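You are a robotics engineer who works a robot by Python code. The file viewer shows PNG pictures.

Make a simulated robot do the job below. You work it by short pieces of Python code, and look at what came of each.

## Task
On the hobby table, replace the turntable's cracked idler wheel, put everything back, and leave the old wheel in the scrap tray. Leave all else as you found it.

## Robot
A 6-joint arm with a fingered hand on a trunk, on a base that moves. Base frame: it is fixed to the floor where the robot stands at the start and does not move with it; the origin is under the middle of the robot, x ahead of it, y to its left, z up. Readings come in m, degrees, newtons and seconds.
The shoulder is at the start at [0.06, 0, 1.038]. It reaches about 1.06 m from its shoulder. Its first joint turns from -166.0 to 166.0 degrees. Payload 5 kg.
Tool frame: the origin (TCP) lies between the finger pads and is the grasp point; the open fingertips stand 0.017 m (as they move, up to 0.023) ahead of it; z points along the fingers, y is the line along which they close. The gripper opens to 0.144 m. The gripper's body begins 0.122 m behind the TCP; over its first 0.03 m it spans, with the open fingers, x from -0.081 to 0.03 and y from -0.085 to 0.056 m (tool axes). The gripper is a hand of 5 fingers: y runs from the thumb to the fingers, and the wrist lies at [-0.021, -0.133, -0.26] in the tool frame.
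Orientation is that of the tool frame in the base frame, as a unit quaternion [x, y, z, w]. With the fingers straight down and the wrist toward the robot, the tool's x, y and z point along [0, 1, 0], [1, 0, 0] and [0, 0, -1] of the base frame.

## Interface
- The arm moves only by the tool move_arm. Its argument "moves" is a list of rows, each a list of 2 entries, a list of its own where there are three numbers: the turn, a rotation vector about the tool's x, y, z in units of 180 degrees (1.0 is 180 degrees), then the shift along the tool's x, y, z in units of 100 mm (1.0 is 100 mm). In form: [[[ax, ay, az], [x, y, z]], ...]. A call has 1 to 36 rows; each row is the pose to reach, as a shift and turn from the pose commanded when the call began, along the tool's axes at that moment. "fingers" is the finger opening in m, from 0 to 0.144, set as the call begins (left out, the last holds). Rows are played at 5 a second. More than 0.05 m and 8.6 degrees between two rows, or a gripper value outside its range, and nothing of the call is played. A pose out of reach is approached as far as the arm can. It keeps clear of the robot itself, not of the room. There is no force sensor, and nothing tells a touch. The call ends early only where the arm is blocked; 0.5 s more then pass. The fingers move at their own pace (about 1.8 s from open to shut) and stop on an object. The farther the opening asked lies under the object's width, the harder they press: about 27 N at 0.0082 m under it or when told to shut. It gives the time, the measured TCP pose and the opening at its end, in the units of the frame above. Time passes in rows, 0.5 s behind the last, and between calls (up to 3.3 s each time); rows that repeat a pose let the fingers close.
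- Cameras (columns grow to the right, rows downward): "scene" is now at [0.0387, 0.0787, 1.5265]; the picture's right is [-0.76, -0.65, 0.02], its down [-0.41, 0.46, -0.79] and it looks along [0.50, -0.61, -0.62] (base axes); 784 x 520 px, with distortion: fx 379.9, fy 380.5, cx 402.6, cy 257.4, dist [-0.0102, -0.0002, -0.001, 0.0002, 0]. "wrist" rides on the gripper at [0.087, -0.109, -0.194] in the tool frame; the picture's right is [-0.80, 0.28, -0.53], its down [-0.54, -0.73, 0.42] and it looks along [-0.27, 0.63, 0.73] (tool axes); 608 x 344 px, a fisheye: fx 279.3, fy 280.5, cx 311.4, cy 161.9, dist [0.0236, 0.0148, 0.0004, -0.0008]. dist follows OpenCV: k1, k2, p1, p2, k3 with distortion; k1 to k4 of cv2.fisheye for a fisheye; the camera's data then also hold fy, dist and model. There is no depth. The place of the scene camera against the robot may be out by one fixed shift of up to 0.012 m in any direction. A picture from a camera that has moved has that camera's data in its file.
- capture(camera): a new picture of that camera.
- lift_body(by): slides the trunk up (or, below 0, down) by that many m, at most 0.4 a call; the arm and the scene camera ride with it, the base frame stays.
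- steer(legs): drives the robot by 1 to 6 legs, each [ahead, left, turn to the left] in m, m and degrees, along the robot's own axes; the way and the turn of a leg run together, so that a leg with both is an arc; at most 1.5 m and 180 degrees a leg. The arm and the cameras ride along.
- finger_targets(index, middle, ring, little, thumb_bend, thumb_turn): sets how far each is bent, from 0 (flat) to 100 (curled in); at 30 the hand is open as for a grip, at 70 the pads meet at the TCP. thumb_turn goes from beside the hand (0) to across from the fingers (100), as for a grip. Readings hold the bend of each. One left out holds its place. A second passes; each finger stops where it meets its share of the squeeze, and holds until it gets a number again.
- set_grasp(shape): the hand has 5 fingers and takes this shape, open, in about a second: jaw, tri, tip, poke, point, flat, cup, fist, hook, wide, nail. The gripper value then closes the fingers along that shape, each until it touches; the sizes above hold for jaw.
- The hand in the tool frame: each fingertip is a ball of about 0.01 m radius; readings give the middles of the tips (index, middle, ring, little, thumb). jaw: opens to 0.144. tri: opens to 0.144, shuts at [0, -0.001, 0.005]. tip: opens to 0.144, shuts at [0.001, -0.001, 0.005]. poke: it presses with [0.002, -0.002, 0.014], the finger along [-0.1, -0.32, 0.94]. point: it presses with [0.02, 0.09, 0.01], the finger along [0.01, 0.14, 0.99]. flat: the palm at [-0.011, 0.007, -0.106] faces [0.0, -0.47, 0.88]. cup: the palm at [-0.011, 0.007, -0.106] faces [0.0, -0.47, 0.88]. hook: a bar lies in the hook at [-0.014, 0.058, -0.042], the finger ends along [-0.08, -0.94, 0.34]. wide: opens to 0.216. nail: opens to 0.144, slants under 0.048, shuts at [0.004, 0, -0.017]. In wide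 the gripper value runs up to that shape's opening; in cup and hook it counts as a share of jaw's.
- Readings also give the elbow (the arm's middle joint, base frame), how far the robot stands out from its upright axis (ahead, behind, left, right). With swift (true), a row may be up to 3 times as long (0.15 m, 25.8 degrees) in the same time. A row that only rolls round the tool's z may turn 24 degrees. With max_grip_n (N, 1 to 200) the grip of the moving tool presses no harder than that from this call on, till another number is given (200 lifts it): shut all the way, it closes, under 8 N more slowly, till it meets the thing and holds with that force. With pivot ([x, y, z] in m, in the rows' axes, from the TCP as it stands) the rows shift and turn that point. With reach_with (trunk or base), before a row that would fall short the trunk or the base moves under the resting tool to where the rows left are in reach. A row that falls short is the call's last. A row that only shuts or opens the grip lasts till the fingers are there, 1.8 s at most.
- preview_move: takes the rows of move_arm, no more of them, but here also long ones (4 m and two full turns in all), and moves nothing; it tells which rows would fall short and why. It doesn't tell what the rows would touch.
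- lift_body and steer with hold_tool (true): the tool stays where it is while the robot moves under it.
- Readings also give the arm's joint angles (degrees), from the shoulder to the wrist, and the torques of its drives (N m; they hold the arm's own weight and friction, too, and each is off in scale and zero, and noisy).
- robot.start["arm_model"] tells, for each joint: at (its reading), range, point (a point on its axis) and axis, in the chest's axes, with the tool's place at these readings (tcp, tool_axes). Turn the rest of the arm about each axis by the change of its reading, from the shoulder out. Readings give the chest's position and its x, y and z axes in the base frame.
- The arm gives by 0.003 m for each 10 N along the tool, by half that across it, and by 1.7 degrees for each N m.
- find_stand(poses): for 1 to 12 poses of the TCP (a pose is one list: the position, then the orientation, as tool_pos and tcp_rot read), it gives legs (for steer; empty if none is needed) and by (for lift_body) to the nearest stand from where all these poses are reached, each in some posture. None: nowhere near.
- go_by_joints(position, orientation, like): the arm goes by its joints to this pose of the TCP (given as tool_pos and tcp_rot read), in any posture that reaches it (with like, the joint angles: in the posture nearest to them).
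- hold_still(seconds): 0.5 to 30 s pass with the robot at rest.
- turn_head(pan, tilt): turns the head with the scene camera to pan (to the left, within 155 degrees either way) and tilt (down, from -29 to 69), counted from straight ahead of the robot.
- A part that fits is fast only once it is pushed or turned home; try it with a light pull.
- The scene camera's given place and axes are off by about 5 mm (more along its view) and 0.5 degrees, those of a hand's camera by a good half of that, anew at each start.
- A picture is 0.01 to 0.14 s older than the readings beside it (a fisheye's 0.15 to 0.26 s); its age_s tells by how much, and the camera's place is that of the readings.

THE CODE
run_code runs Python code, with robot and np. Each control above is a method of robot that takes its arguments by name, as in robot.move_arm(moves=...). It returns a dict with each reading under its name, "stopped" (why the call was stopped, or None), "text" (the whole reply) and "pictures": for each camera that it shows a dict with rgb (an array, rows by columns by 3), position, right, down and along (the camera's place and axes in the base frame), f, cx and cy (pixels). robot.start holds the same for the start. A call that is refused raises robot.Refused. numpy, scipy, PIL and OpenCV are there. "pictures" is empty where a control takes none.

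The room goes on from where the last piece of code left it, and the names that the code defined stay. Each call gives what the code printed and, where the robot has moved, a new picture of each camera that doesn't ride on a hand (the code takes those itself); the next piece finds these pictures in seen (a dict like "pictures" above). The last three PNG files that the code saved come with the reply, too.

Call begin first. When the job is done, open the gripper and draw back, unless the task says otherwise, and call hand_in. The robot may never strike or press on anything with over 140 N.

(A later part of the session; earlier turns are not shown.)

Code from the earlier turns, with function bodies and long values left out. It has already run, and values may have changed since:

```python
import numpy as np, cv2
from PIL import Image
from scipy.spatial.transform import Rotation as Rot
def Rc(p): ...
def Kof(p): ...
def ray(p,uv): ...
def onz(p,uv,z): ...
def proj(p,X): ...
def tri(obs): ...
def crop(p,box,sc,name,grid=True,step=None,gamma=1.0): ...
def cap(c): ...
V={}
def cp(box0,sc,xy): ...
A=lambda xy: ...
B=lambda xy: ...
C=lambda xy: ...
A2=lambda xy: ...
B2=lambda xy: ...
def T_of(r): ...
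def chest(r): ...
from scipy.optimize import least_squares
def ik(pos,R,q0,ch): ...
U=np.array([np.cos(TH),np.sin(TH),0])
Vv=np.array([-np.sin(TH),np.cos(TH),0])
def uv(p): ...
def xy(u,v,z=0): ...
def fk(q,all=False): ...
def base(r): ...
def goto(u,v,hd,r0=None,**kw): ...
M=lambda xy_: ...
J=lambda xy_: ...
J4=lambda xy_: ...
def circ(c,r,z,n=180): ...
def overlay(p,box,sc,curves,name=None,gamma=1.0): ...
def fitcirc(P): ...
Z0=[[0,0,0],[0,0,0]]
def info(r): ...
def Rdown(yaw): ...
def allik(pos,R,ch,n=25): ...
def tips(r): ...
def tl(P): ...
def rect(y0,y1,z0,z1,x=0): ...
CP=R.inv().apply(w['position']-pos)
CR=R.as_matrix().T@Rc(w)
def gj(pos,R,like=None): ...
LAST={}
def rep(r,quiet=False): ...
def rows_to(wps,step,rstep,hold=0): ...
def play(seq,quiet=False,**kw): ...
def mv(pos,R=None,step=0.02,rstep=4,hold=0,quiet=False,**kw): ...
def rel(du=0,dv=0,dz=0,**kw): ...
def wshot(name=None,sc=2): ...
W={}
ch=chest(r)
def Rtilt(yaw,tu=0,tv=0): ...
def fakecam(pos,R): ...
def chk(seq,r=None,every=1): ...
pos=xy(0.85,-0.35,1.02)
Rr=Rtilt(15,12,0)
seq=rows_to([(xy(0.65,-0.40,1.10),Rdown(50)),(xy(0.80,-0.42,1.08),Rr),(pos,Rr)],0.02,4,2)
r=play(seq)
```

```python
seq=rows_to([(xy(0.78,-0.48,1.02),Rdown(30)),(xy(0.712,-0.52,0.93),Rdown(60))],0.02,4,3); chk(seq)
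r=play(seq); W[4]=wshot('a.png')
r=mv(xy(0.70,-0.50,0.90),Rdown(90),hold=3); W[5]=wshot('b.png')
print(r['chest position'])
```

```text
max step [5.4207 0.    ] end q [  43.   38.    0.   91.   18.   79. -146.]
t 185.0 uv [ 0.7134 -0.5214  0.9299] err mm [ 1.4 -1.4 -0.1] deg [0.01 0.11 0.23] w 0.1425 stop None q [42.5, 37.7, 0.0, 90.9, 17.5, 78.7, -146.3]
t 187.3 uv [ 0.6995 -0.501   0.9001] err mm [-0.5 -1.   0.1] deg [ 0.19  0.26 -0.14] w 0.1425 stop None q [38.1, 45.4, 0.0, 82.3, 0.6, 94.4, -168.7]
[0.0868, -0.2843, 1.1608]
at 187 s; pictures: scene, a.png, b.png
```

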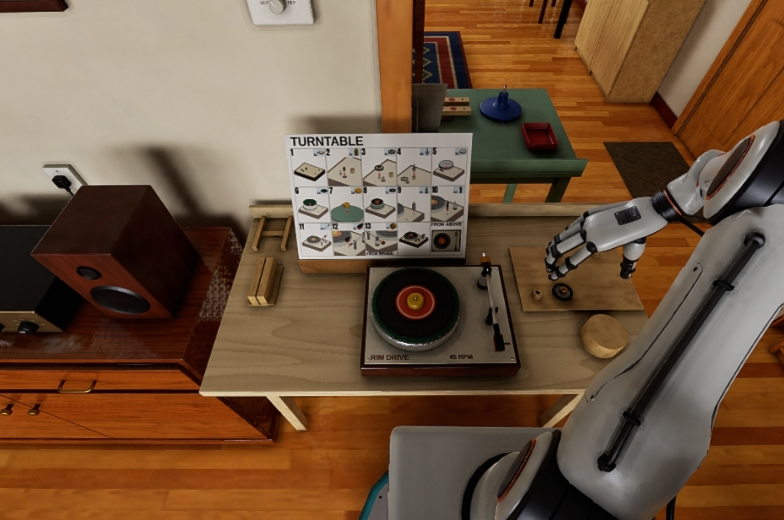

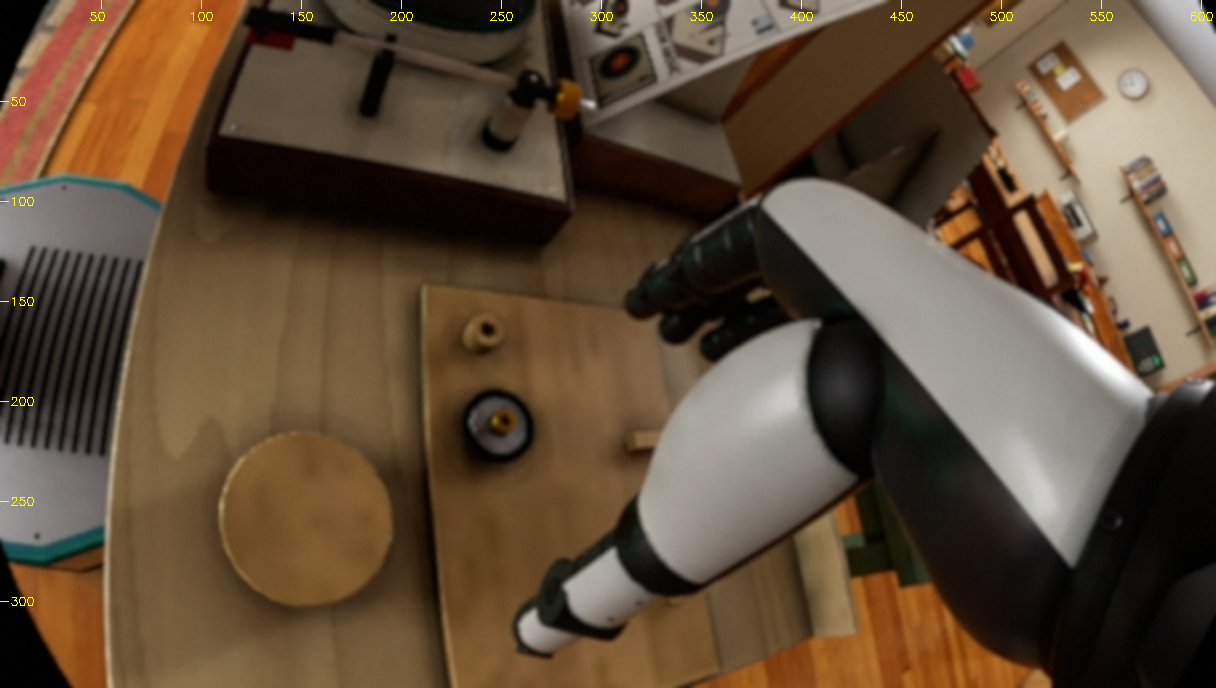

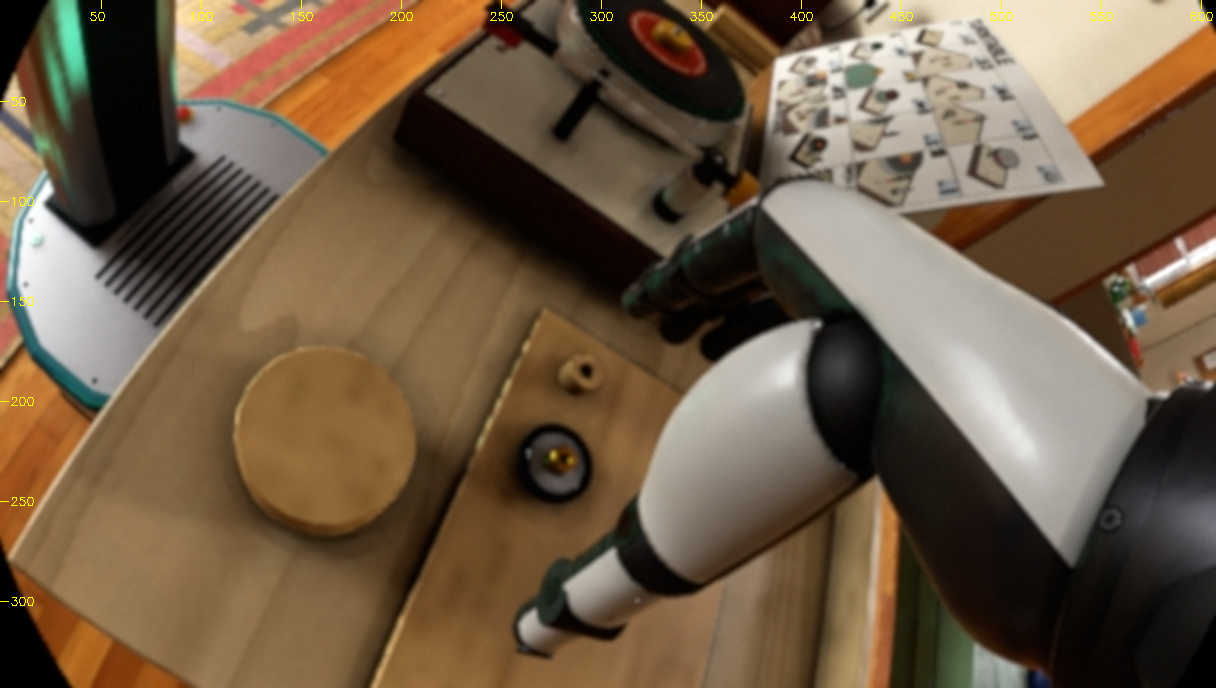

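```python
def ortho(p,c,ex,ey,half=(0.1,0.1),res=0.0005):
    nx,ny=int(round(2*half[0]/res)),int(round(2*half[1]/res))
    gx,gy=np.meshgrid((np.arange(nx)-(nx-1)/2)*res,(np.arange(ny)-(ny-1)/2)*res)
    X=c+gx.reshape(-1,1)*ex+gy.reshape(-1,1)*ey
    q=proj(p,X).astype(np.float32)
    return cv2.remap(p['rgb'],q[:,0].reshape(ny,nx),q[:,1].reshape(ny,nx),cv2.INTER_CUBIC)
def top(p,u,v,z,half=(0.1,0.1),res=0.0005,marks=True,gamma=1.0,tick=0.01):
    im=ortho(p,xy(u,v,z),-Vv,-U,half,res)
    if gamma!=1: im=(255*(im/255.)**gamma).astype(np.uint8)
    if marks:
        h,w_=im.shape[:2]; cx,cy=(w_-1)/2,(h-1)/2
        for k in range(-40,41):
            x=int(round(cx+k*tick/res)); y=int(round(cy+k*tick/res)); L=8 if k%5==0 else 4
            cv2.line(im,(x,0),(x,L),(0,255,255),1); cv2.line(im,(0,y),(L,y),(0,255,255),1)
        cv2.drawMarker(im,(int(round(cx)),int(round(cy))),(0,255,255),cv2.MARKER_CROSS,9,1)
    return im
def sheet(ims,name,nc=3):
    ims=list(ims)
    while len(ims)%nc: ims.append(np.zeros_like(ims[0]))
    Image.fromarray(np.vstack([np.hstack(ims[i:i+nc]) for i in range(0,len(ims),nc)])).save(name)
S1=seen['scene']
sheet([top(p,0.635,-0.167,0.858,(0.18,0.14),0.0007) for p in (W[0],W[1],W[2],W[3],W[5],V['m'])],'a.png')
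sheet([top(p,0.635,-0.117,0.902,(0.11,0.11),0.0005) for p in (W[0],W[1],W[2],W[3],W[5],V['m'])],'b.png')
```

```text
at 187 s; pictures: a.png, b.png
```

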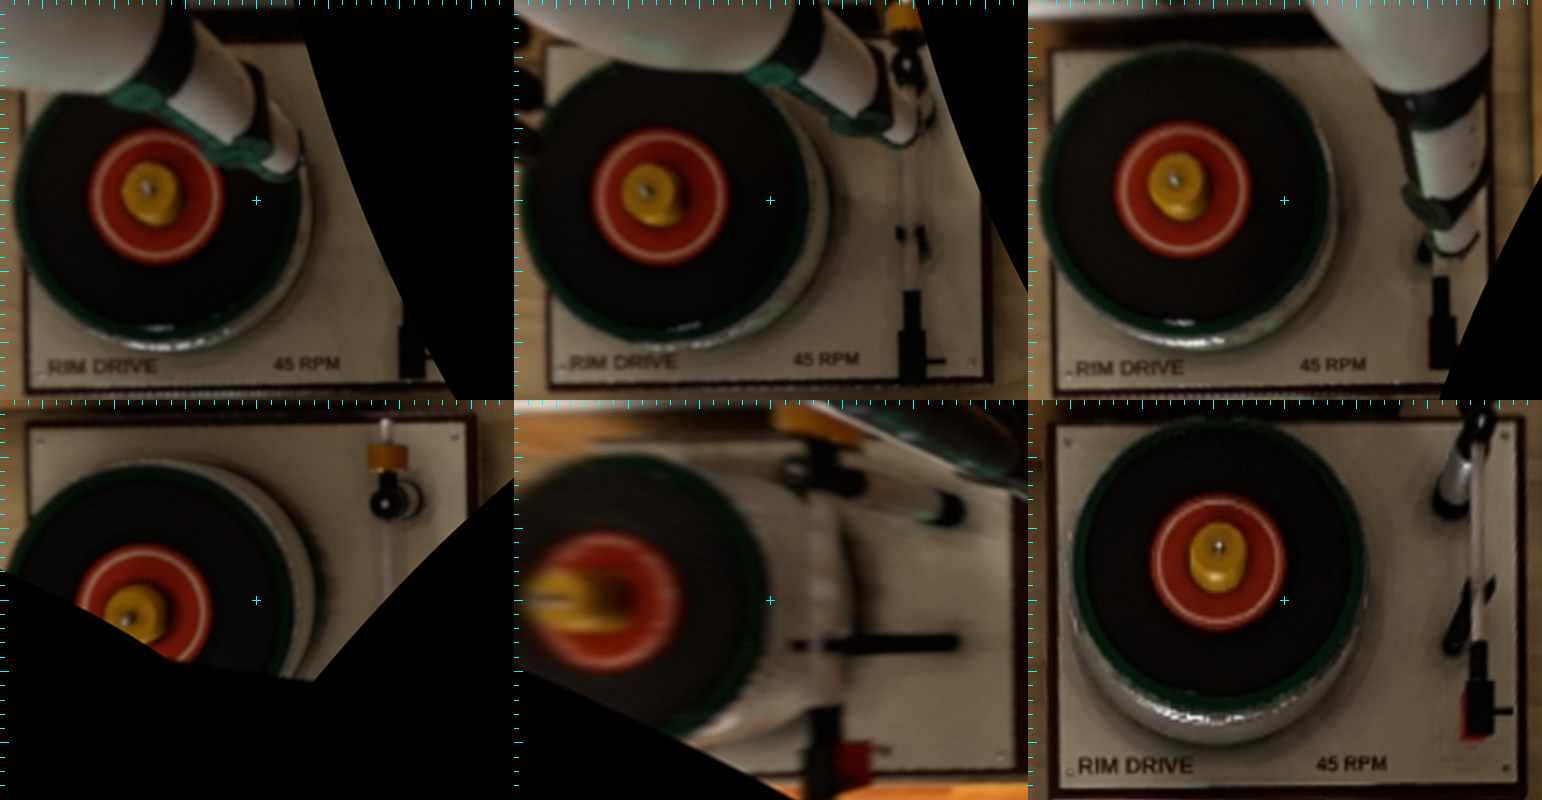

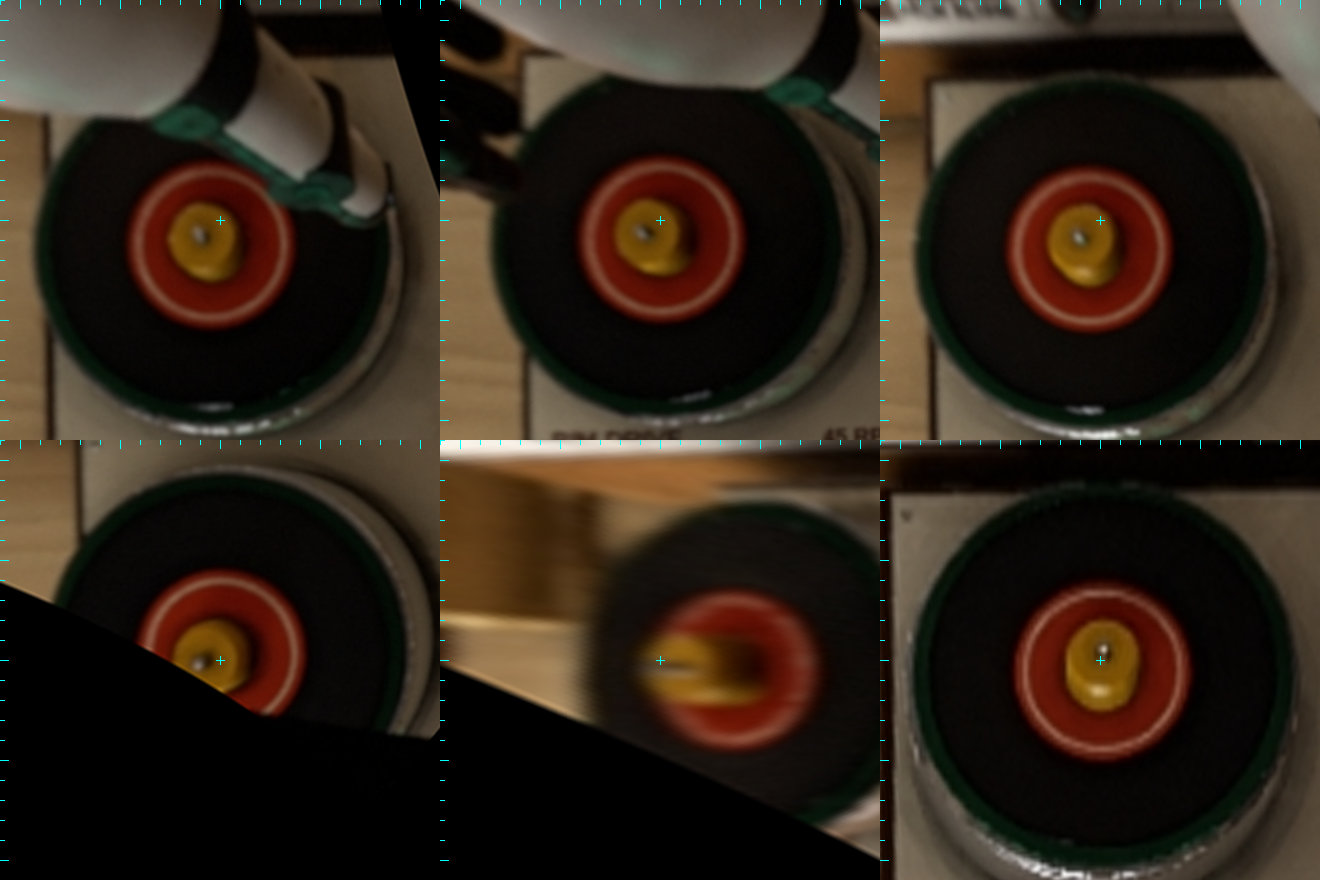

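```python
CAL={'w':np.zeros(6),'s':np.zeros(6)}
def cal(p,x=None):
    k='w' if p['model']=='fisheye' else 's'
    x=CAL[k] if x is None else x
    q=dict(p); R_=Rc(p); q['position']=p['position']+R_@x[:3]
    q['right'],q['down'],q['along']=(R_@Rot.from_rotvec(x[3:6]).as_matrix()).T
    return q
def ringpts(p,c,z,r0=0.0385,search=0.02):
    res=0.0005; im=ortho(p,np.array([c[0],c[1],z]),np.array([1.,0,0]),np.array([0,1.,0]),(0.09,0.09),res).astype(float)
    red=((im[...,0]>60)&(im[...,0]>1.8*im[...,2])&(im[...,0]>2.5*im[...,1])).astype(np.float32)
    k=np.zeros((181,181),np.float32); cv2.circle(k,(90,90),int(0.043/res),1,-1); cv2.circle(k,(90,90),int(0.025/res),0,-1)
    sc_=cv2.filter2D(red,-1,k,borderType=cv2.BORDER_CONSTANT); iy,ix=np.unravel_index(sc_.argmax(),sc_.shape); cc=np.array([ix,iy],float); rr=r0/res; w_=12
    g=cv2.GaussianBlur(im[...,1].astype(np.float32),(0,0),1.0)
    from scipy.ndimage import map_coordinates
    for it in range(4):
        P=[]
        for a in np.linspace(0,2*np.pi,48,endpoint=False):
            d=np.array([np.cos(a),np.sin(a)]); t=np.arange(rr-w_,rr+w_,0.25); q=cc+t[:,None]*d
            v=map_coordinates(g,[q[:,1],q[:,0]],order=1); i=v.argmax()
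            qi=cc+(t[i]-10)*d; 
            if 3<i<len(t)-4 and v[i]-max(v[0],v[-1])>10 and map_coordinates(red,[[qi[1]],[qi[0]]],order=1)[0]>0.5:
                ww=np.clip(v-(v[i]*0.6+0.4*max(v[0],v[-1])),0,None); P.append(cc+(ww@t/ww.sum())*d)
        P=np.array(P)
        if len(P)<8: return None
        for _ in range(2):
            cc,rr=fitcirc(P); e=np.abs(np.linalg.norm(P-cc,axis=1)-rr); P=P[e<max(1.0,2.5*np.median(e))]
        w_=9
    X=np.c_[c[0]+(P[:,0]-179.5)*res,c[1]+(P[:,1]-179.5)*res,np.full(len(P),z)]
    return proj(p,X)
def match(ref,p,X,ex,ey,half=0.012,srch=0.012,res=0.0005,blur=1.5):
    a=ortho(ref,X,ex,ey,(half,half),res).astype(np.float32); b=ortho(p,X,ex,ey,(half+srch,half+srch),res).astype(np.float32)
    a=cv2.GaussianBlur(a.mean(2),(0,0),blur); b=cv2.GaussianBlur(b.mean(2),(0,0),blur)
    m=cv2.matchTemplate(b,a,cv2.TM_CCOEFF_NORMED); iy,ix=np.unravel_index(np.nan_to_num(m).argmax(),m.shape)
    if not(0<iy<m.shape[0]-1 and 0<ix<m.shape[1]-1): return None,0
    dx=0.5*(m[iy,ix-1]-m[iy,ix+1])/(m[iy,ix-1]-2*m[iy,ix]+m[iy,ix+1]); dy=0.5*(m[iy-1,ix]-m[iy+1,ix])/(m[iy-1,ix]-2*m[iy,ix]+m[iy+1,ix])
    o=(np.array([ix+dx,iy+dy])-(np.array(m.shape[::-1])-1)/2)*res
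    return X+o[0]*ex+o[1]*ey,m[iy,ix]
for i in (0,1,2,3,5):
    q=ringpts(W[i],xy(0.63,-0.115),0.886)
    if q is not None:
        c,r_=fitcirc(onz(W[i],q,0.886)); print(i,len(q),uv(c),r_)
q=ringpts(S1,xy(0.63,-0.115),0.886); c,r_=fitcirc(onz(S1,q,0.886)); print(uv(c),r_)
```

```text
0 48 [ 0.6281 -0.1068] 0.03820229419860997
1 48 [ 0.6298 -0.1077] 0.0380502710303889
2 48 [ 0.6282 -0.1059] 0.0379679858352221
3 31 [ 0.6338 -0.1068] 0.03829745770587003
5 22 [ 0.6315 -0.1165] 0.037961391132598714
[ 0.6404 -0.1192] 0.03990846637098105
at 187 s; pictures: none, as the robot has not moved
```

```python
r=mv(xy(0.68,-0.47,1.03),Rdown(80))
r=mv(xy(0.63,-0.30,1.02),Rtilt(80,20,0),hold=3); W[6]=wshot()
r=mv(xy(0.61,-0.10,0.99),Rtilt(100,-20,0),hold=3); W[7]=wshot()
r=mv(xy(0.66,-0.17,0.98),Rtilt(75,0,-20),hold=3); W[8]=wshot()
r=mv(xy(0.58,0.10,0.98),Rdown(90),hold=3); W[9]=wshot()
sheet([W[i]['rgb'] for i in (6,7,8,9)],'a.png',2)
```

```text
t 189.2 uv [ 0.6794 -0.4702  1.0292] err mm [-0.6 -0.2 -0.8] deg [-0.09 -0.35 -0.07] w 0.1425 stop None q [38.5, 27.4, 0.0, 91.8, 2.5, 98.0, -159.2]
t 191.8 uv [ 0.6314 -0.2991  1.0201] err mm [1.4 0.9 0.1] deg [-0.16 -0.03 -0.12] w 0.1425 stop None q [33.7, 20.7, 0.0, 113.7, 18.1, 100.0, -166.7]
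t 195.5 uv [ 0.6086 -0.1002  0.9906] err mm [-1.4 -0.2  0.6] deg [ 0.08  0.06 -0.11] w 0.1425 stop None q [-14.9, 9.4, 0.0, 119.2, 4.2, 64.4, -114.5]
t 198.2 uv [ 0.6582 -0.1715  0.9791] err mm [-1.8 -1.5 -0.9] deg [ 0.12  0.08 -0.03] w 0.1425 stop None q [10.3, 1.5, 0.0, 139.6, 60.1, 49.7, -163.4]
t 201.9 uv [0.5801 0.1013 0.9796] err mm [ 0.1  1.3 -0.4] deg [-0.02  0.11 -0.25] w 0.1424 stop None q [-29.6, 11.9, 0.0, 122.5, 43.5, 45.9, -114.5]
at 202 s; pictures: scene, a.png
```

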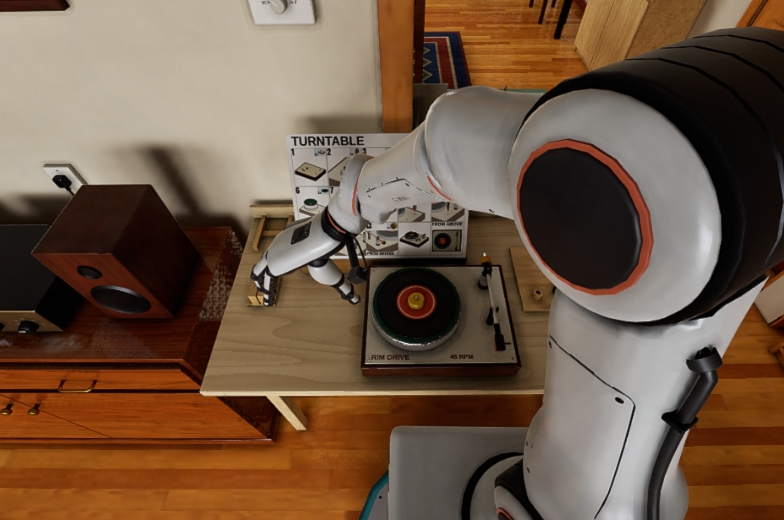

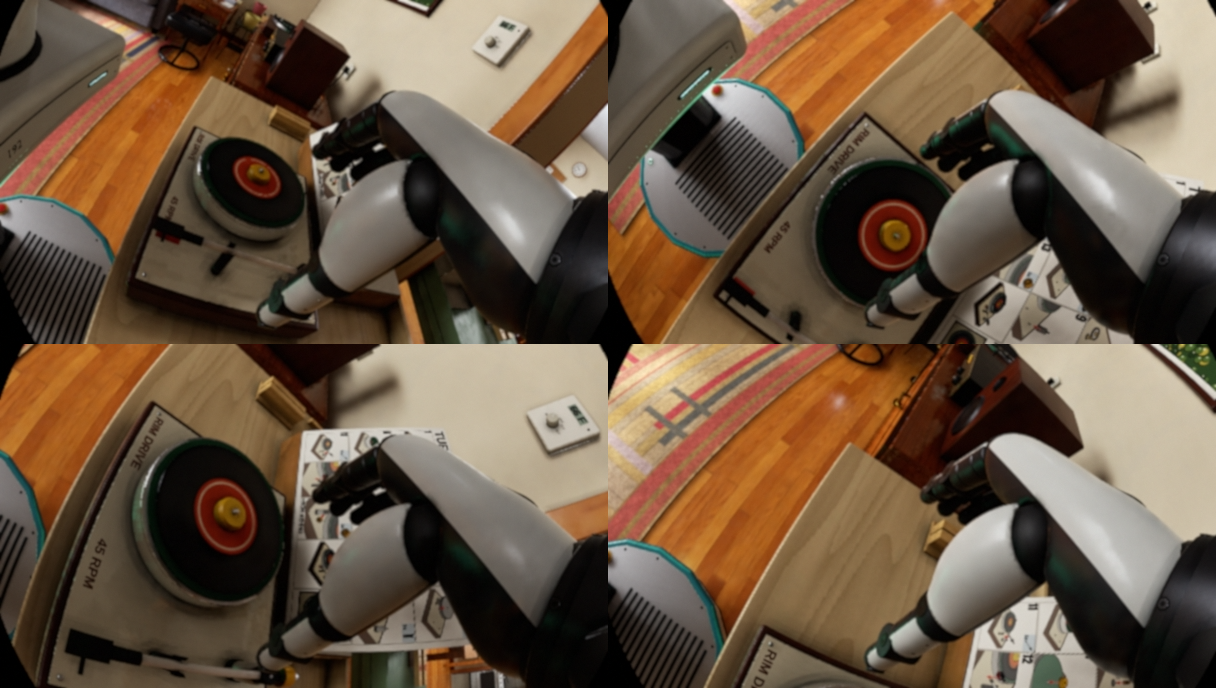

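```python
REF=V['m']
# reference pixels in head view m
deckF={'FL':M((145,738)),'FR':M((1006,728)),'BL':M((181,225)),'BR':M((891,221)),'RIM':M((222,701)),'DRIVE':M((335,701)),'45':M((648,697)),'RPM':M((718,697))}
sheetF={'p11':(305,204),'p12':(340,203),'p13':(378,204),'p14':(415,203),'p15':(450,205),'p6':(303,168),'p7':(341,168),'p8':(376,165),'p10':(452,165),'p1':(297,125),'p2':(337,127),'p3':(378,125),'p4':(414,126),'p5':(453,122),'T':(330,91)}
boardF={'bFL':M((1032,458)),'bBL':M((948,135))}
sn=xy(0.853,0,-0.522); sy=xy(0.522,0,0.853)
def onplane(p,uv_,X0,n):
    d=ray(p,uv_); return p['position']+d*((X0-p['position'])@n)/(d@n)
FE={}
for k,q in deckF.items(): FE[k]=dict(px=q,X=onz(REF,q,0.858),ex=U,ey=Vv)
for k,q in boardF.items(): FE[k]=dict(px=q,X=onz(REF,q,0.806),ex=U,ey=Vv)
for k,q in sheetF.items(): FE[k]=dict(px=q,X=onplane(REF,q,xy(0.784,0,0.865),sn),ex=Vv,ey=sy)
# initial guess: head camera is offset by (-0.008,+0.011,-0.018) in uvz
d0=xy(-0.008,0.011,-0.018); CAL['s']=np.r_[Rc(REF).T@d0,0,0,0]
for f in FE.values(): f['X']=f['X']+d0
ring=np.r_[xy(0.630,-0.107,0.884),0.038]
def handmask():
    m=np.zeros((344,608),np.uint8)
    poly=np.array([(305,145),(340,112),(378,90),(405,82),(440,95),(520,140),(608,180),(608,344),(490,344),(435,255),(355,305),(310,328),(265,336),(250,315),(275,272),(310,245),(325,200),(335,180)])
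    cv2.fillPoly(m,[poly],1); return m
HM=handmask()
def free(p,X,mar=0.016):
    q=proj(p,X+np.array([[0,0,0],[mar,0,0],[-mar,0,0],[0,mar,0],[0,-mar,0]]))
    if (q[:,0]<12).any() or (q[:,0]>595).any() or (q[:,1]<1).any() or (q[:,1]>342).any(): return False
    return not HM[q[:,1].astype(int),q[:,0].astype(int)].any()
def solve(views,srch,free_pose=False):
    global ring
    obs=[];ro=[]
    for i in views:
        p=cal(W[i])
        for k,f in FE.items():
            if not free(p,f['X']): continue
            X,sc_=match(cal(REF),p,f['X'],f['ex'],f['ey'],0.016,srch)
            if X is not None and sc_>0.8:
                obs.append((i,k,proj(p,X),proj(cal(REF),f['X'])))
        q=ringpts(p,ring[:2],ring[2])
        if q is not None and len(q)>20: ro.append((i,q))
    keys=[k for k in FE if sum(o[1]==k for o in obs)>=2]
    obs=[o for o in obs if o[1] in keys]
    refpx={o[1]:o[3] for o in obs}
    rs=ringpts(cal(REF),ring[:2],ring[2])
    vi={v:j for j,v in enumerate(views)}
    def unpack(x): return x[:6],x[6:12],x[12:16],x[16:16+3*len(keys)].reshape(-1,3),x[16+3*len(keys):].reshape(-1,6)
    def res(x,split=False):
        xw,xs,rg,Xs,dp=unpack(x); cams={i:cal(W[i],xw+dp[vi[i]]) for i in views}; cs=cal(REF,xs)
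        e=[proj(cams[i],Xs[keys.index(k)])-q for i,k,q,_ in obs]
        e2=[proj(cs,Xs[j])-refpx[k] for j,k in enumerate(keys)]
        e3=[(np.linalg.norm(onz(cams[i],q,rg[2])[:,:2]-rg[:2],axis=1)-rg[3])*280/np.linalg.norm(cams[i]['position']-rg[:3])*0.5 for i,q in ro]
        e3.append((np.linalg.norm(onz(cs,rs,rg[2])[:,:2]-rg[:2],axis=1)-rg[3])*500*0.5)
        if split: return e,e2,e3
        return np.r_[np.ravel(e)/0.4,np.ravel(e2)/0.3,np.concatenate(e3)/0.4,xw[:3]/0.004,xw[3:]/0.007,xs[:3]/0.015,xs[3:]/0.012,(dp/np.r_[[0.0006]*3,[0.002]*3]).ravel()]
    x0=np.r_[CAL['w'],CAL['s'],ring,np.ravel([FE[k]['X'] for k in keys]),np.zeros(6*len(views))]
    s_=least_squares(res,x0,loss='soft_l1',x_scale=0.001,max_nfev=40)
    CAL['w'],CAL['s'],ring,Xs,dp=unpack(s_.x)
    for k,X in zip(keys,Xs): FE[k]['X']=X
    e,e2,e3=res(s_.x,True)
    print('n',len(obs),'rms',np.sqrt(np.mean(np.square(e))),np.sqrt(np.mean(np.square(e2))),[round(float(np.std(a_)*2),2) for a_ in e3])
    print('w',CAL['w'][:3]*1000,np.degrees(CAL['w'][3:]),'s',uv(Rc(REF)@CAL['s'][:3])*1000,np.degrees(CAL['s'][3:]),'ring',uv(ring[:3]),ring[3])
    return keys,dp,obs
for srch in (0.012,0.005):
    keys,dp,obs=solve(list(range(10)),srch)
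for k in keys: print(k,uv(FE[k]['X']),sum(o[1]==k for o in obs))
print(np.c_[dp[:,:3]*1000,np.degrees(dp[:,3:])].round(2))
```

```text
n 59 rms 0.11507627897671313 0.10876977981660893 [0.06, 0.05, 0.06, 0.05, 0.26, 0.11, 0.04, 0.05, 0.1]
w [ 0.4189  0.5195 -3.3507] [ 0.1053  0.1873 -0.1788] s [  5.8315   8.6256 -15.3769] [-0.4671 -0.3783 -0.4102] ring [ 0.6311 -0.1051  0.8821] 0.038899687855985236
n 64 rms 0.11192323299499699 0.10028093660956292 [0.08, 0.06, 0.05, 0.06, 0.25, 0.11, 0.04, 0.05, 0.12]
w [ 0.4118  0.5262 -3.3316] [ 0.1029  0.1857 -0.1838] s [  5.9027   9.4325 -15.0701] [-0.4851 -0.3165 -0.4045] ring [ 0.6311 -0.1051  0.8821] 0.0388999681466435
FL [0.5051 0.0036 0.8367] 2
BL [0.7539 0.0066 0.8399] 4
RIM [ 0.5203 -0.0244  0.8392] 7
DRIVE [ 0.5123 -0.0681  0.8391] 5
45 [ 0.5238 -0.1845  0.8393] 6
RPM [ 0.5234 -0.2111  0.8391] 5
p11 [0.8023 0.1425 0.8897] 4
p12 [0.8045 0.0641 0.8926] 3
p13 [ 0.8048 -0.0206  0.8895] 2
p14 [ 0.8065 -0.1031  0.8917] 4
p15 [ 0.8051 -0.1815  0.887 ] 2
p6 [0.8415 0.1392 0.9597] 3
p7 [0.8421 0.0574 0.9575] 3
p8 [ 0.8467 -0.0178  0.9633] 3
p10 [ 0.8491 -0.1814  0.9633] 4
p3 [ 0.8877 -0.0239  1.0343] 3
p4 [ 0.8876 -0.0981  1.0318] 2
p5 [ 0.893  -0.1786  1.0391] 2
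[[-0.03 -0.08  0.23  0.04 -0.02 -0.02]
 [-0.41  0.05  0.38  0.03 -0.11  0.04]
 [ 0.04  0.05 -0.03 -0.04  0.04  0.06]
 [-0.13 -0.07  0.21  0.01 -0.01 -0.02]
 [ 0.26 -0.12 -0.11  0.06  0.09  0.03]
 [-0.39  0.26  0.02 -0.08 -0.04 -0.08]
 [-0.03 -0.24 -0.03  0.03 -0.04  0.  ]
 [ 0.34 -0.2  -0.14  0.05  0.07 -0.  ]
 [ 0.18  0.04 -0.56 -0.02  0.04  0.  ]
 [ 0.12  0.37 -0.11 -0.07  0.01 -0.05]]
at 202 s; pictures: none, as the robot has not moved
```

```python
C0=ring[:3].copy()
def around(p,X,hw,hh=None):
    c=proj(p,X); hh=hh or hw; return (int(c[0])-hw,int(c[1])-hh,int(c[0])+hw,int(c[1])+hh)
ims=[]
for p in (cal(W[5]),cal(W[6]),cal(W[8]),cal(REF)):
    cur=[circ(C0,0.0875,0.8821,60),circ(C0,0.1,0.877,60),circ(C0,0.1,0.851,60),circ(C0,0.1,0.839,60)]
    ims.append(overlay(p,around(p,C0+[0,0,-0.015],85,80),4,cur,gamma=0.7))
sheet(ims,'a.png',2)
ims=[]
for p in (cal(W[5]),cal(W[6]),cal(W[8]),cal(REF)):
    cur=[circ(C0,0.019,0.8821,30),circ(C0,0.019,0.896,30),C0+np.array([[0,0,0.014],[0,0,0.02],[0,0,0.026]])]
    ims.append(overlay(p,around(p,C0+[0,0,0.008],22),14,cur,gamma=0.7))
sheet(ims,'b.png',2)
```

```text
at 202 s; pictures: a.png, b.png
```

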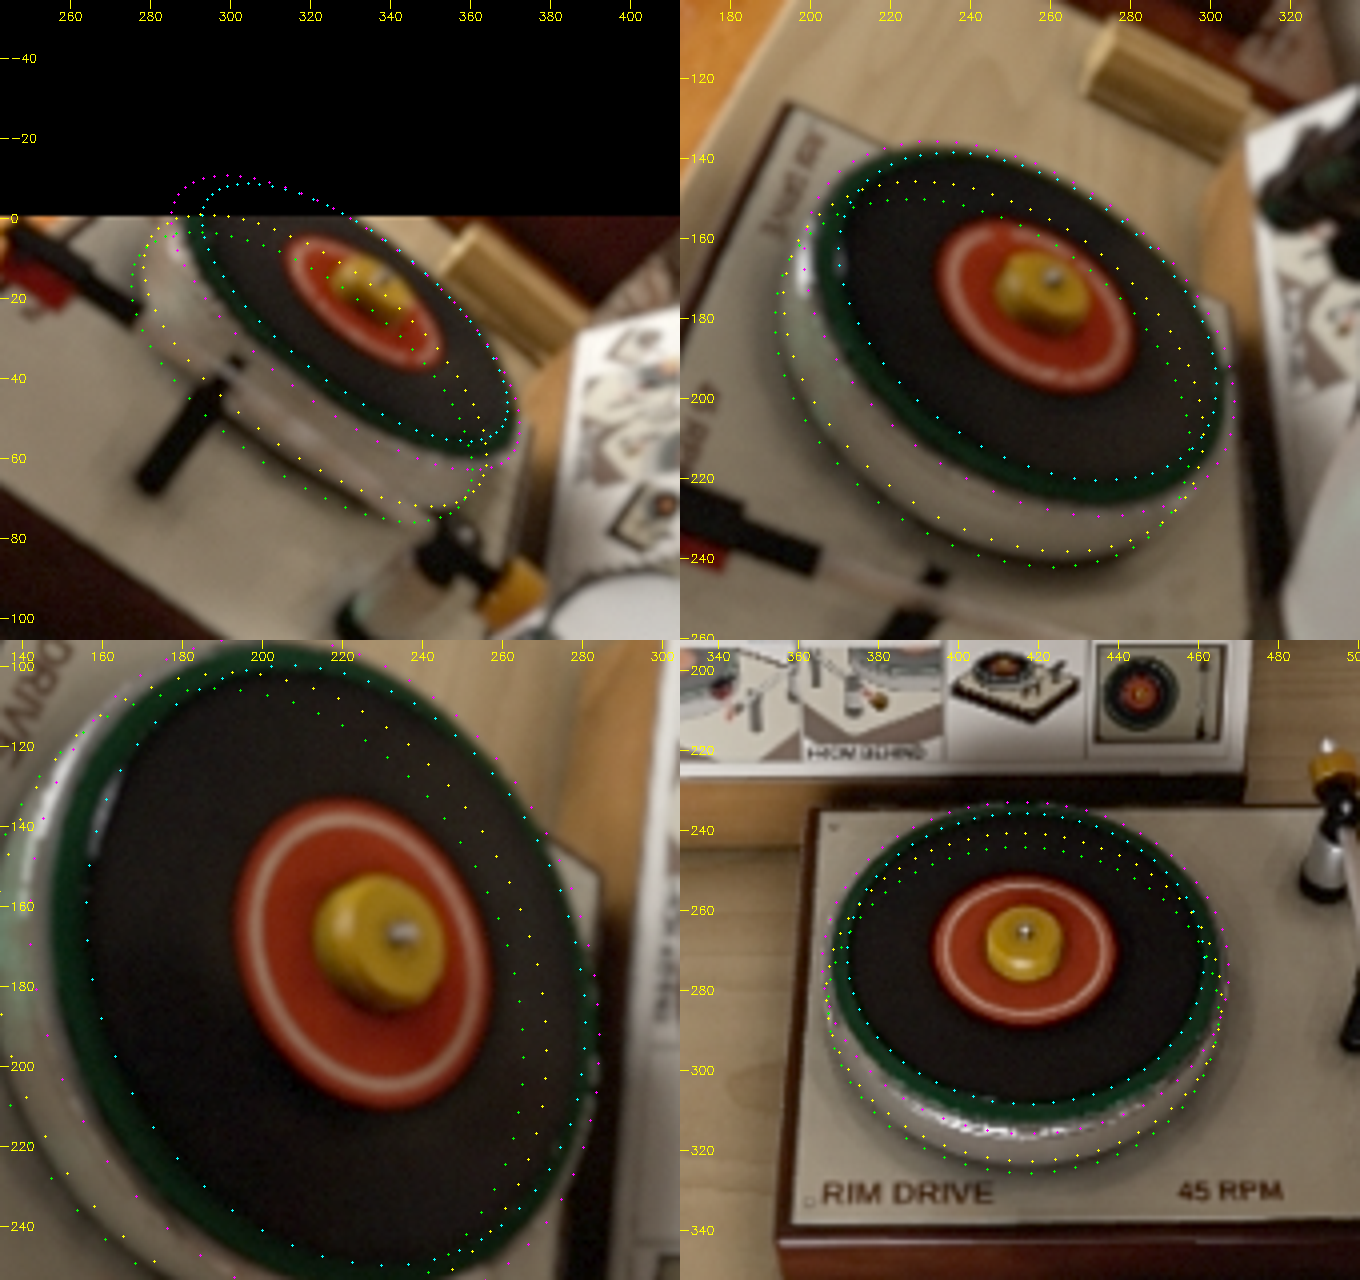

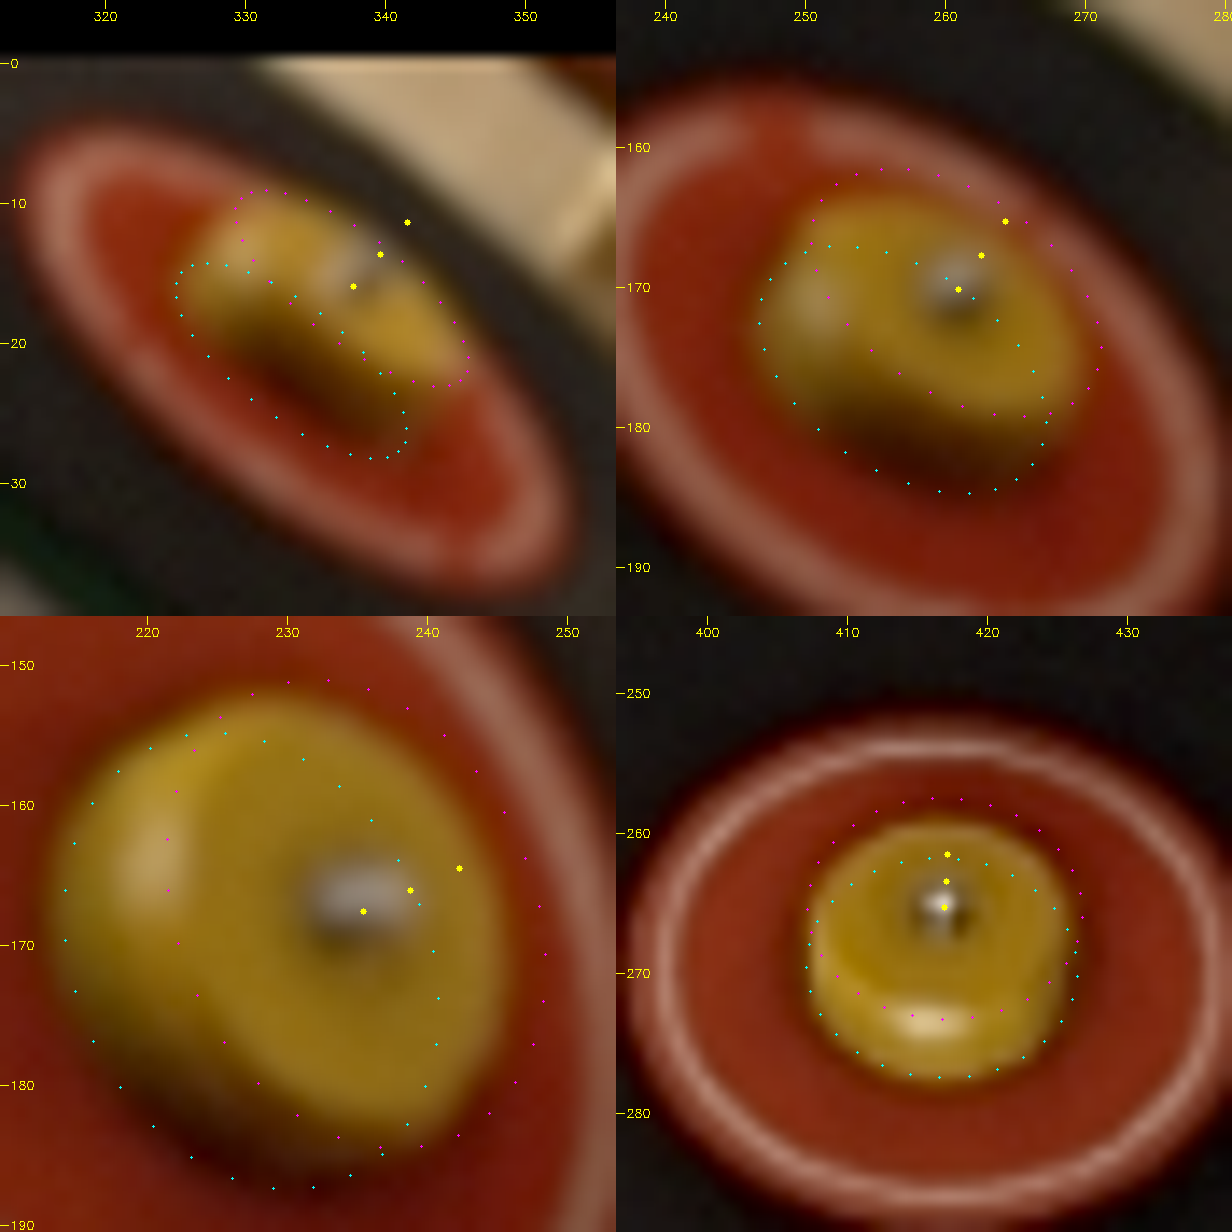

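```python
r=mv(xy(0.56,-0.10,1.15),Rdown(90))
r=gj(xy(0.53,-0.14,1.32),Rtilt(90,0,25),[3,4,0,88,-23,145,-138])
r=robot.turn_head(pan=0,tilt=45)
ims=[];ims2=[]
for sh,wd in [('jaw',0.007),('tri',0.007),('tip',0.007),('tip',0.037),('nail',0.007),('nail',0.037)]:
    r=robot.set_grasp(shape=sh); r=robot.move_arm(moves=[Z0]*10,fingers=wd); LAST['r']=r
    print(sh,wd,r['width'],r['fingertips'])
    p=cal(cap('scene')); pos,R=T_of(r)
    ims.append(overlay(p,around(p,pos-R.apply([0,0,0.03]),50,50),5,[tips(r),pos[None]+0*tips(r)[:2]],gamma=0.8))
    w=cal(cap('wrist')); ims2.append(overlay(w,(250,160,370,280),4,[tips(r),pos[None]+0*tips(r)[:2]],gamma=0.7))
sheet(ims,'a.png'); sheet(ims2,'b.png')
```

```text
t 205.3 uv [ 0.5617 -0.0991  1.151 ] err mm [1.7 0.9 1. ] deg [ 0.23  0.03 -0.25] w 0.1424 stop None q [-1.8, -13.1, 0.0, 123.3, 14.0, 86.6, -126.2]
t 207.7 uv [ 0.5308 -0.1407  1.3195] err mm [ 0.8 -0.7 -0.5] deg [0.15 0.   0.13] w 0.1424 stop None q [3.8, -2.6, 0.0, 93.8, -18.9, 144.6, -135.8]
jaw 0.007 0.0064 [[0.0077, 0.0129, 0.0065], [-0.0161, 0.0137, 0.0064], [-0.0394, 0.0137, -0.0004], [-0.0597, 0.0171, -0.0169], [0.0003, -0.015, 0.0043]]
tri 0.007 0.0071 [[0.0134, 0.0125, 0.006], [-0.0126, 0.015, 0.0053], [-0.0351, -0.0101, -0.0791], [-0.0516, -0.0112, -0.0877], [0.0, -0.0134, 0.0031]]
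tip 0.007 0.0083 [[0.0023, 0.0139, 0.0057], [-0.0122, -0.0047, -0.0664], [-0.0349, -0.0101, -0.078], [-0.0503, -0.0116, -0.0886], [0.0, -0.0151, 0.0039]]
tip 0.037 0.0381 [[0.0, 0.0279, 0.0043], [-0.0122, -0.0047, -0.0664], [-0.0334, -0.0091, -0.0799], [-0.0519, -0.0115, -0.088], [0.0002, -0.0293, 0.0049]]
nail 0.007 0.0057 [[0.0054, 0.0147, -0.0147], [-0.0116, -0.0061, -0.0671], [-0.0334, -0.0091, -0.0799], [-0.0519, -0.0115, -0.088], [0.0025, -0.0153, -0.0178]]
nail 0.037 0.0376 [[0.0037, 0.0287, -0.0156], [-0.0116, -0.0061, -0.0671], [-0.0334, -0.0091, -0.0799], [-0.0519, -0.0115, -0.088], [0.003, -0.0294, -0.0185]]
at 239 s; pictures: scene, a.png, b.png
```

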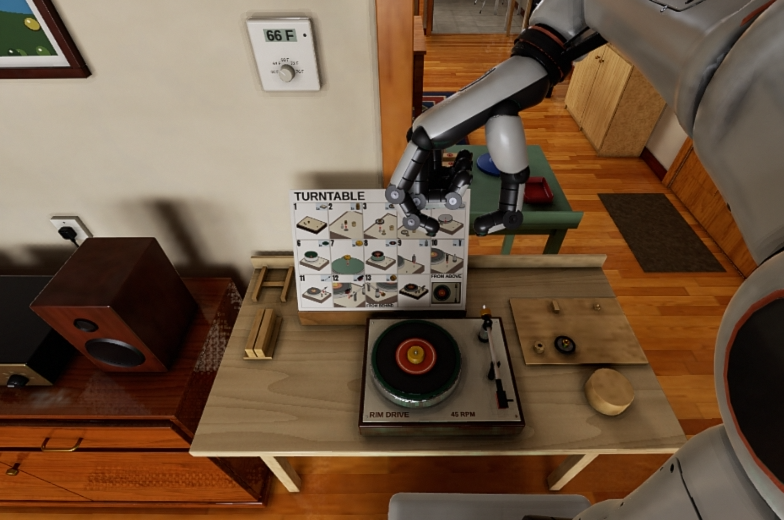

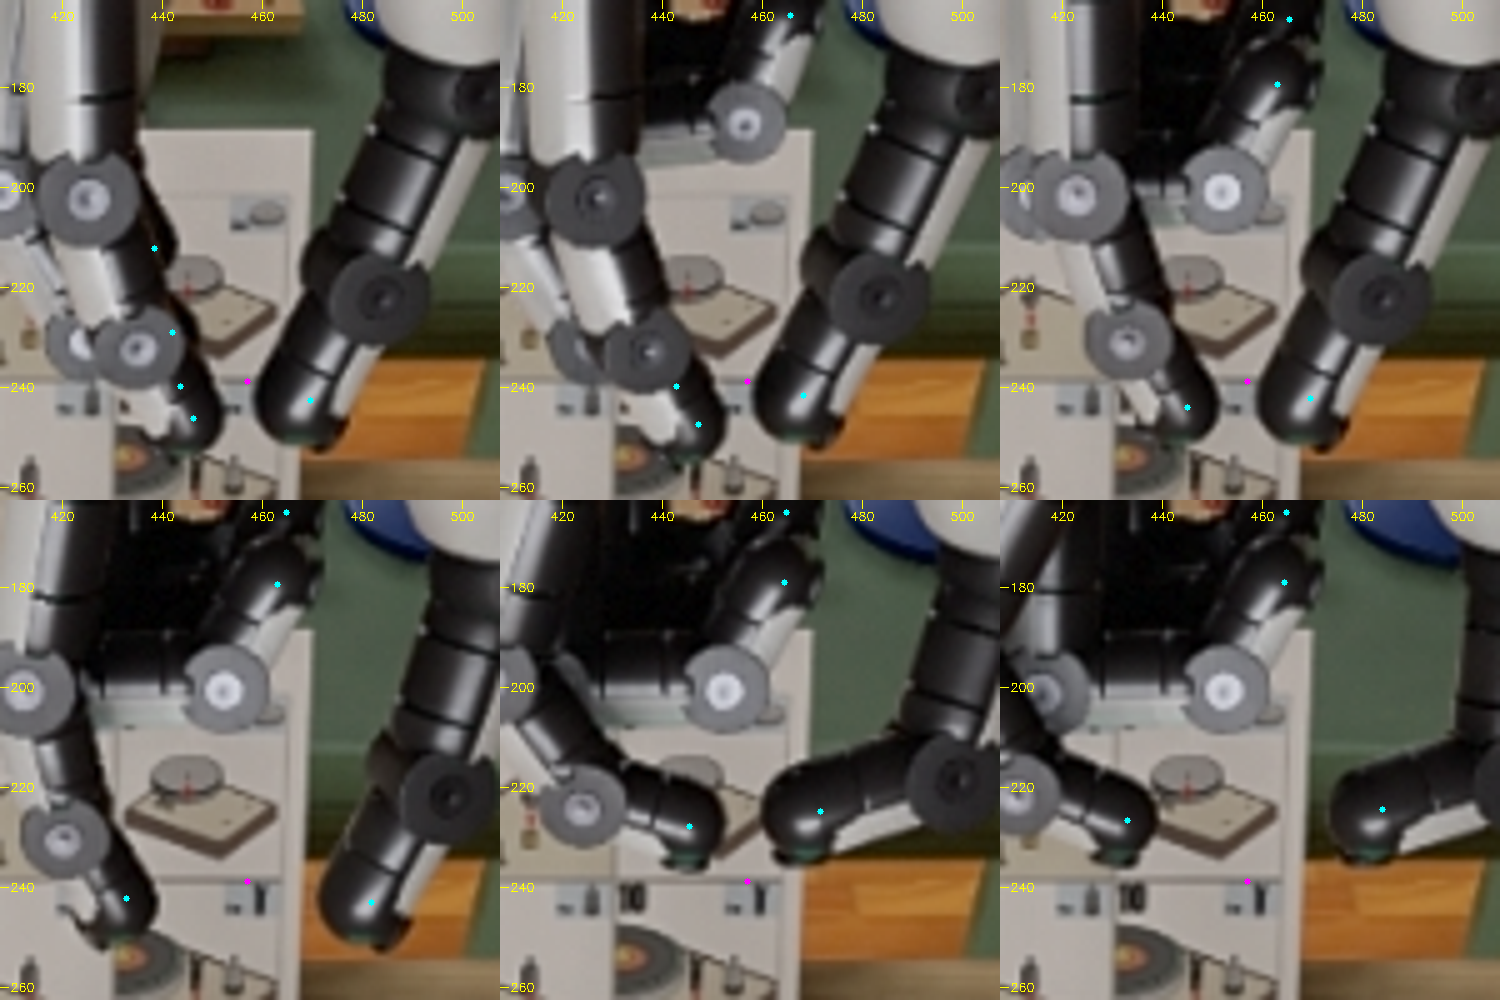

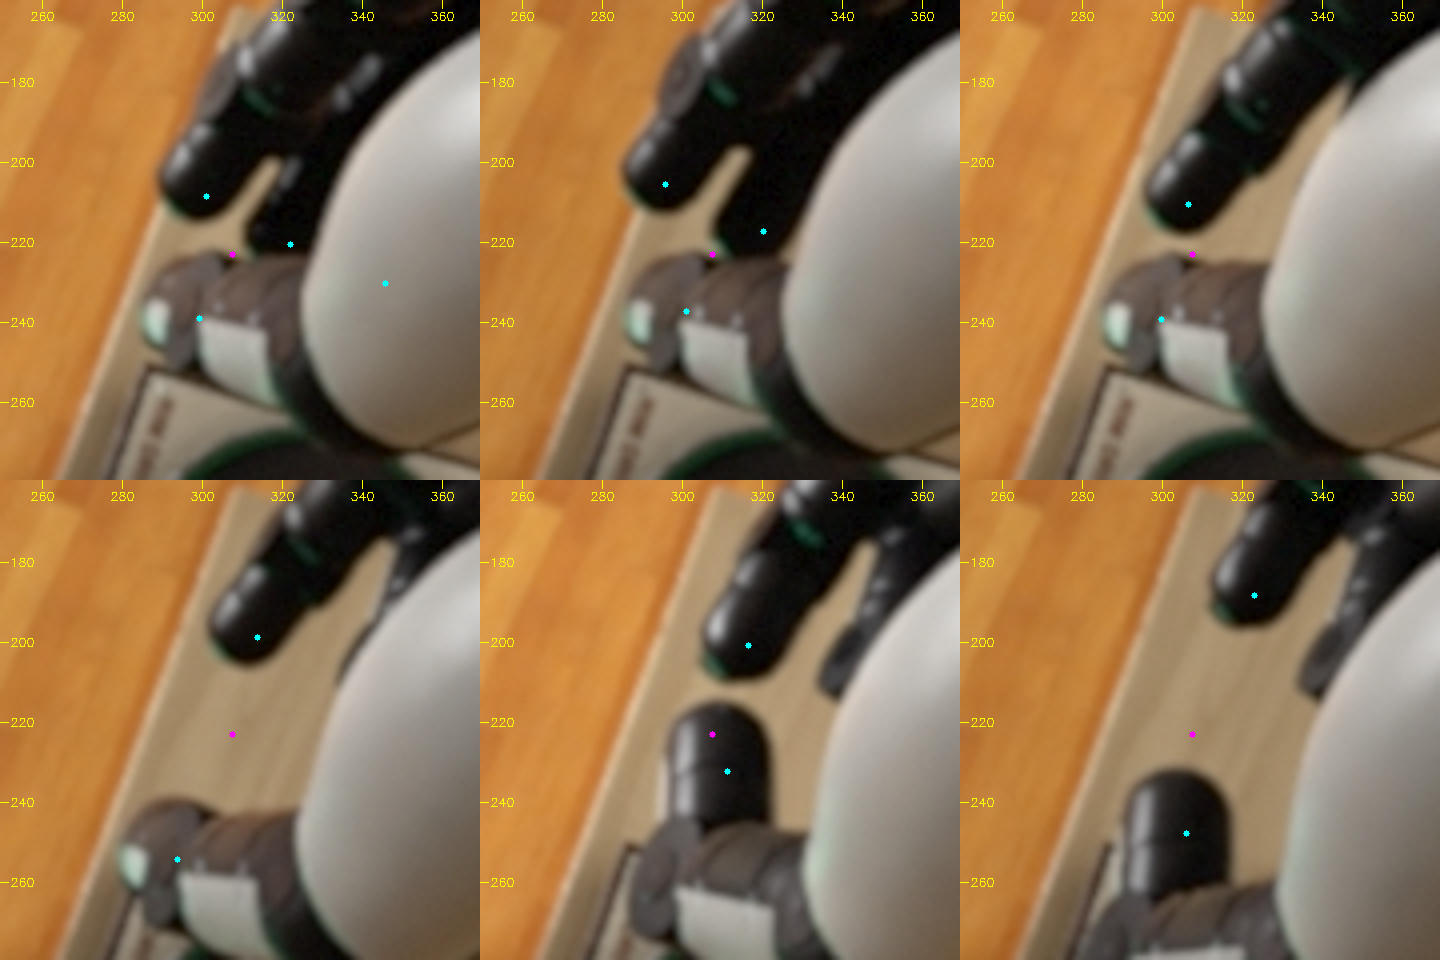

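```python
r=robot.turn_head(pan=0,tilt=52)
r=gj(xy(0.56,-0.11,1.15),Rdown(90),[0,-13,0,123,14,87,-126])
r=robot.set_grasp(shape='tri')
r=mv(np.r_[C0[:2],0.96],Rdown(90),fingers=0.056,hold=3)
r=mv(np.r_[C0[:2],0.925],step=0.008,hold=3); print(r['fingertips'],r['chest position'])
def ringfit(p,c=None,z=None,r0=0.0389):
    c=C0 if c is None else c; z=c[2] if z is None else z
    q=ringpts(p,c,z)
    cc,rr=fitcirc(onz(p,q,z)); 
    s_=least_squares(lambda x:np.linalg.norm(onz(p,q,x[2])[:,:2]-x[:2],axis=1)-r0,np.r_[cc,z],x_scale=0.001)
    return uv(cc),round(rr,5),uv(s_.x),len(q)
def both(X,hw=40,hs=25,cur=(),name='a.png',gamma=0.7):
    w=cal(wshot()); s_=cal(cap('scene'))
    a=overlay(w,around(w,X,hw),720//(2*hw),cur,gamma=gamma); b=overlay(s_,around(s_,X,hs),720//(2*hs),cur,gamma=gamma)
    h=max(a.shape[0],b.shape[0]); pad=lambda i:np.vstack([i,np.zeros((h-i.shape[0],i.shape[1],3),np.uint8)])
    Image.fromarray(np.hstack([pad(a),pad(b)])).save(name); return w,s_
w,s_=both(C0+[0,0,0.025],60,36,[tips(r)[[0,1,4]],circ(C0,0.0389,C0[2],40)])
print(ringfit(w),ringfit(s_))
```

```text
t 242.9 uv [ 0.5599 -0.1097  1.1492] err mm [-0.1  0.3 -0.8] deg [-0.02  0.11 -0.14] w 0.0377 stop None q [-0.4, -13.3, 0.0, 123.4, 13.1, 87.8, -127.7]
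t 246.8 uv [ 0.6323 -0.106   0.9594] err mm [ 1.2 -0.8 -0.6] deg [-0.02  0.11 -0.14] w 0.0559 stop None q [-0.9, 13.6, 0.0, 123.8, 31.7, 62.6, -139.6]
t 248.5 uv [ 0.6314 -0.1056  0.9236] err mm [ 0.2 -0.5 -1.4] deg [-0.02  0.11 -0.14] w 0.0559 stop None q [-1.0, 17.8, 0.0, 124.6, 35.8, 58.8, -143.2]
[[0.0122, 0.0378, 0.0046], [-0.0135, 0.0378, 0.0055], [-0.0351, -0.0105, -0.0783], [-0.0509, -0.0116, -0.0872], [0.0002, -0.039, 0.004]] [0.0866, -0.2847, 1.1615]
(array([ 0.6313, -0.1044]), np.float64(0.03889), array([ 0.6314, -0.1044,  0.882 ]), 37) (array([ 0.6313, -0.1053]), np.float64(0.03899), array([ 0.6303, -0.1052,  0.8838]), 33)
at 249 s; pictures: scene, a.png
```

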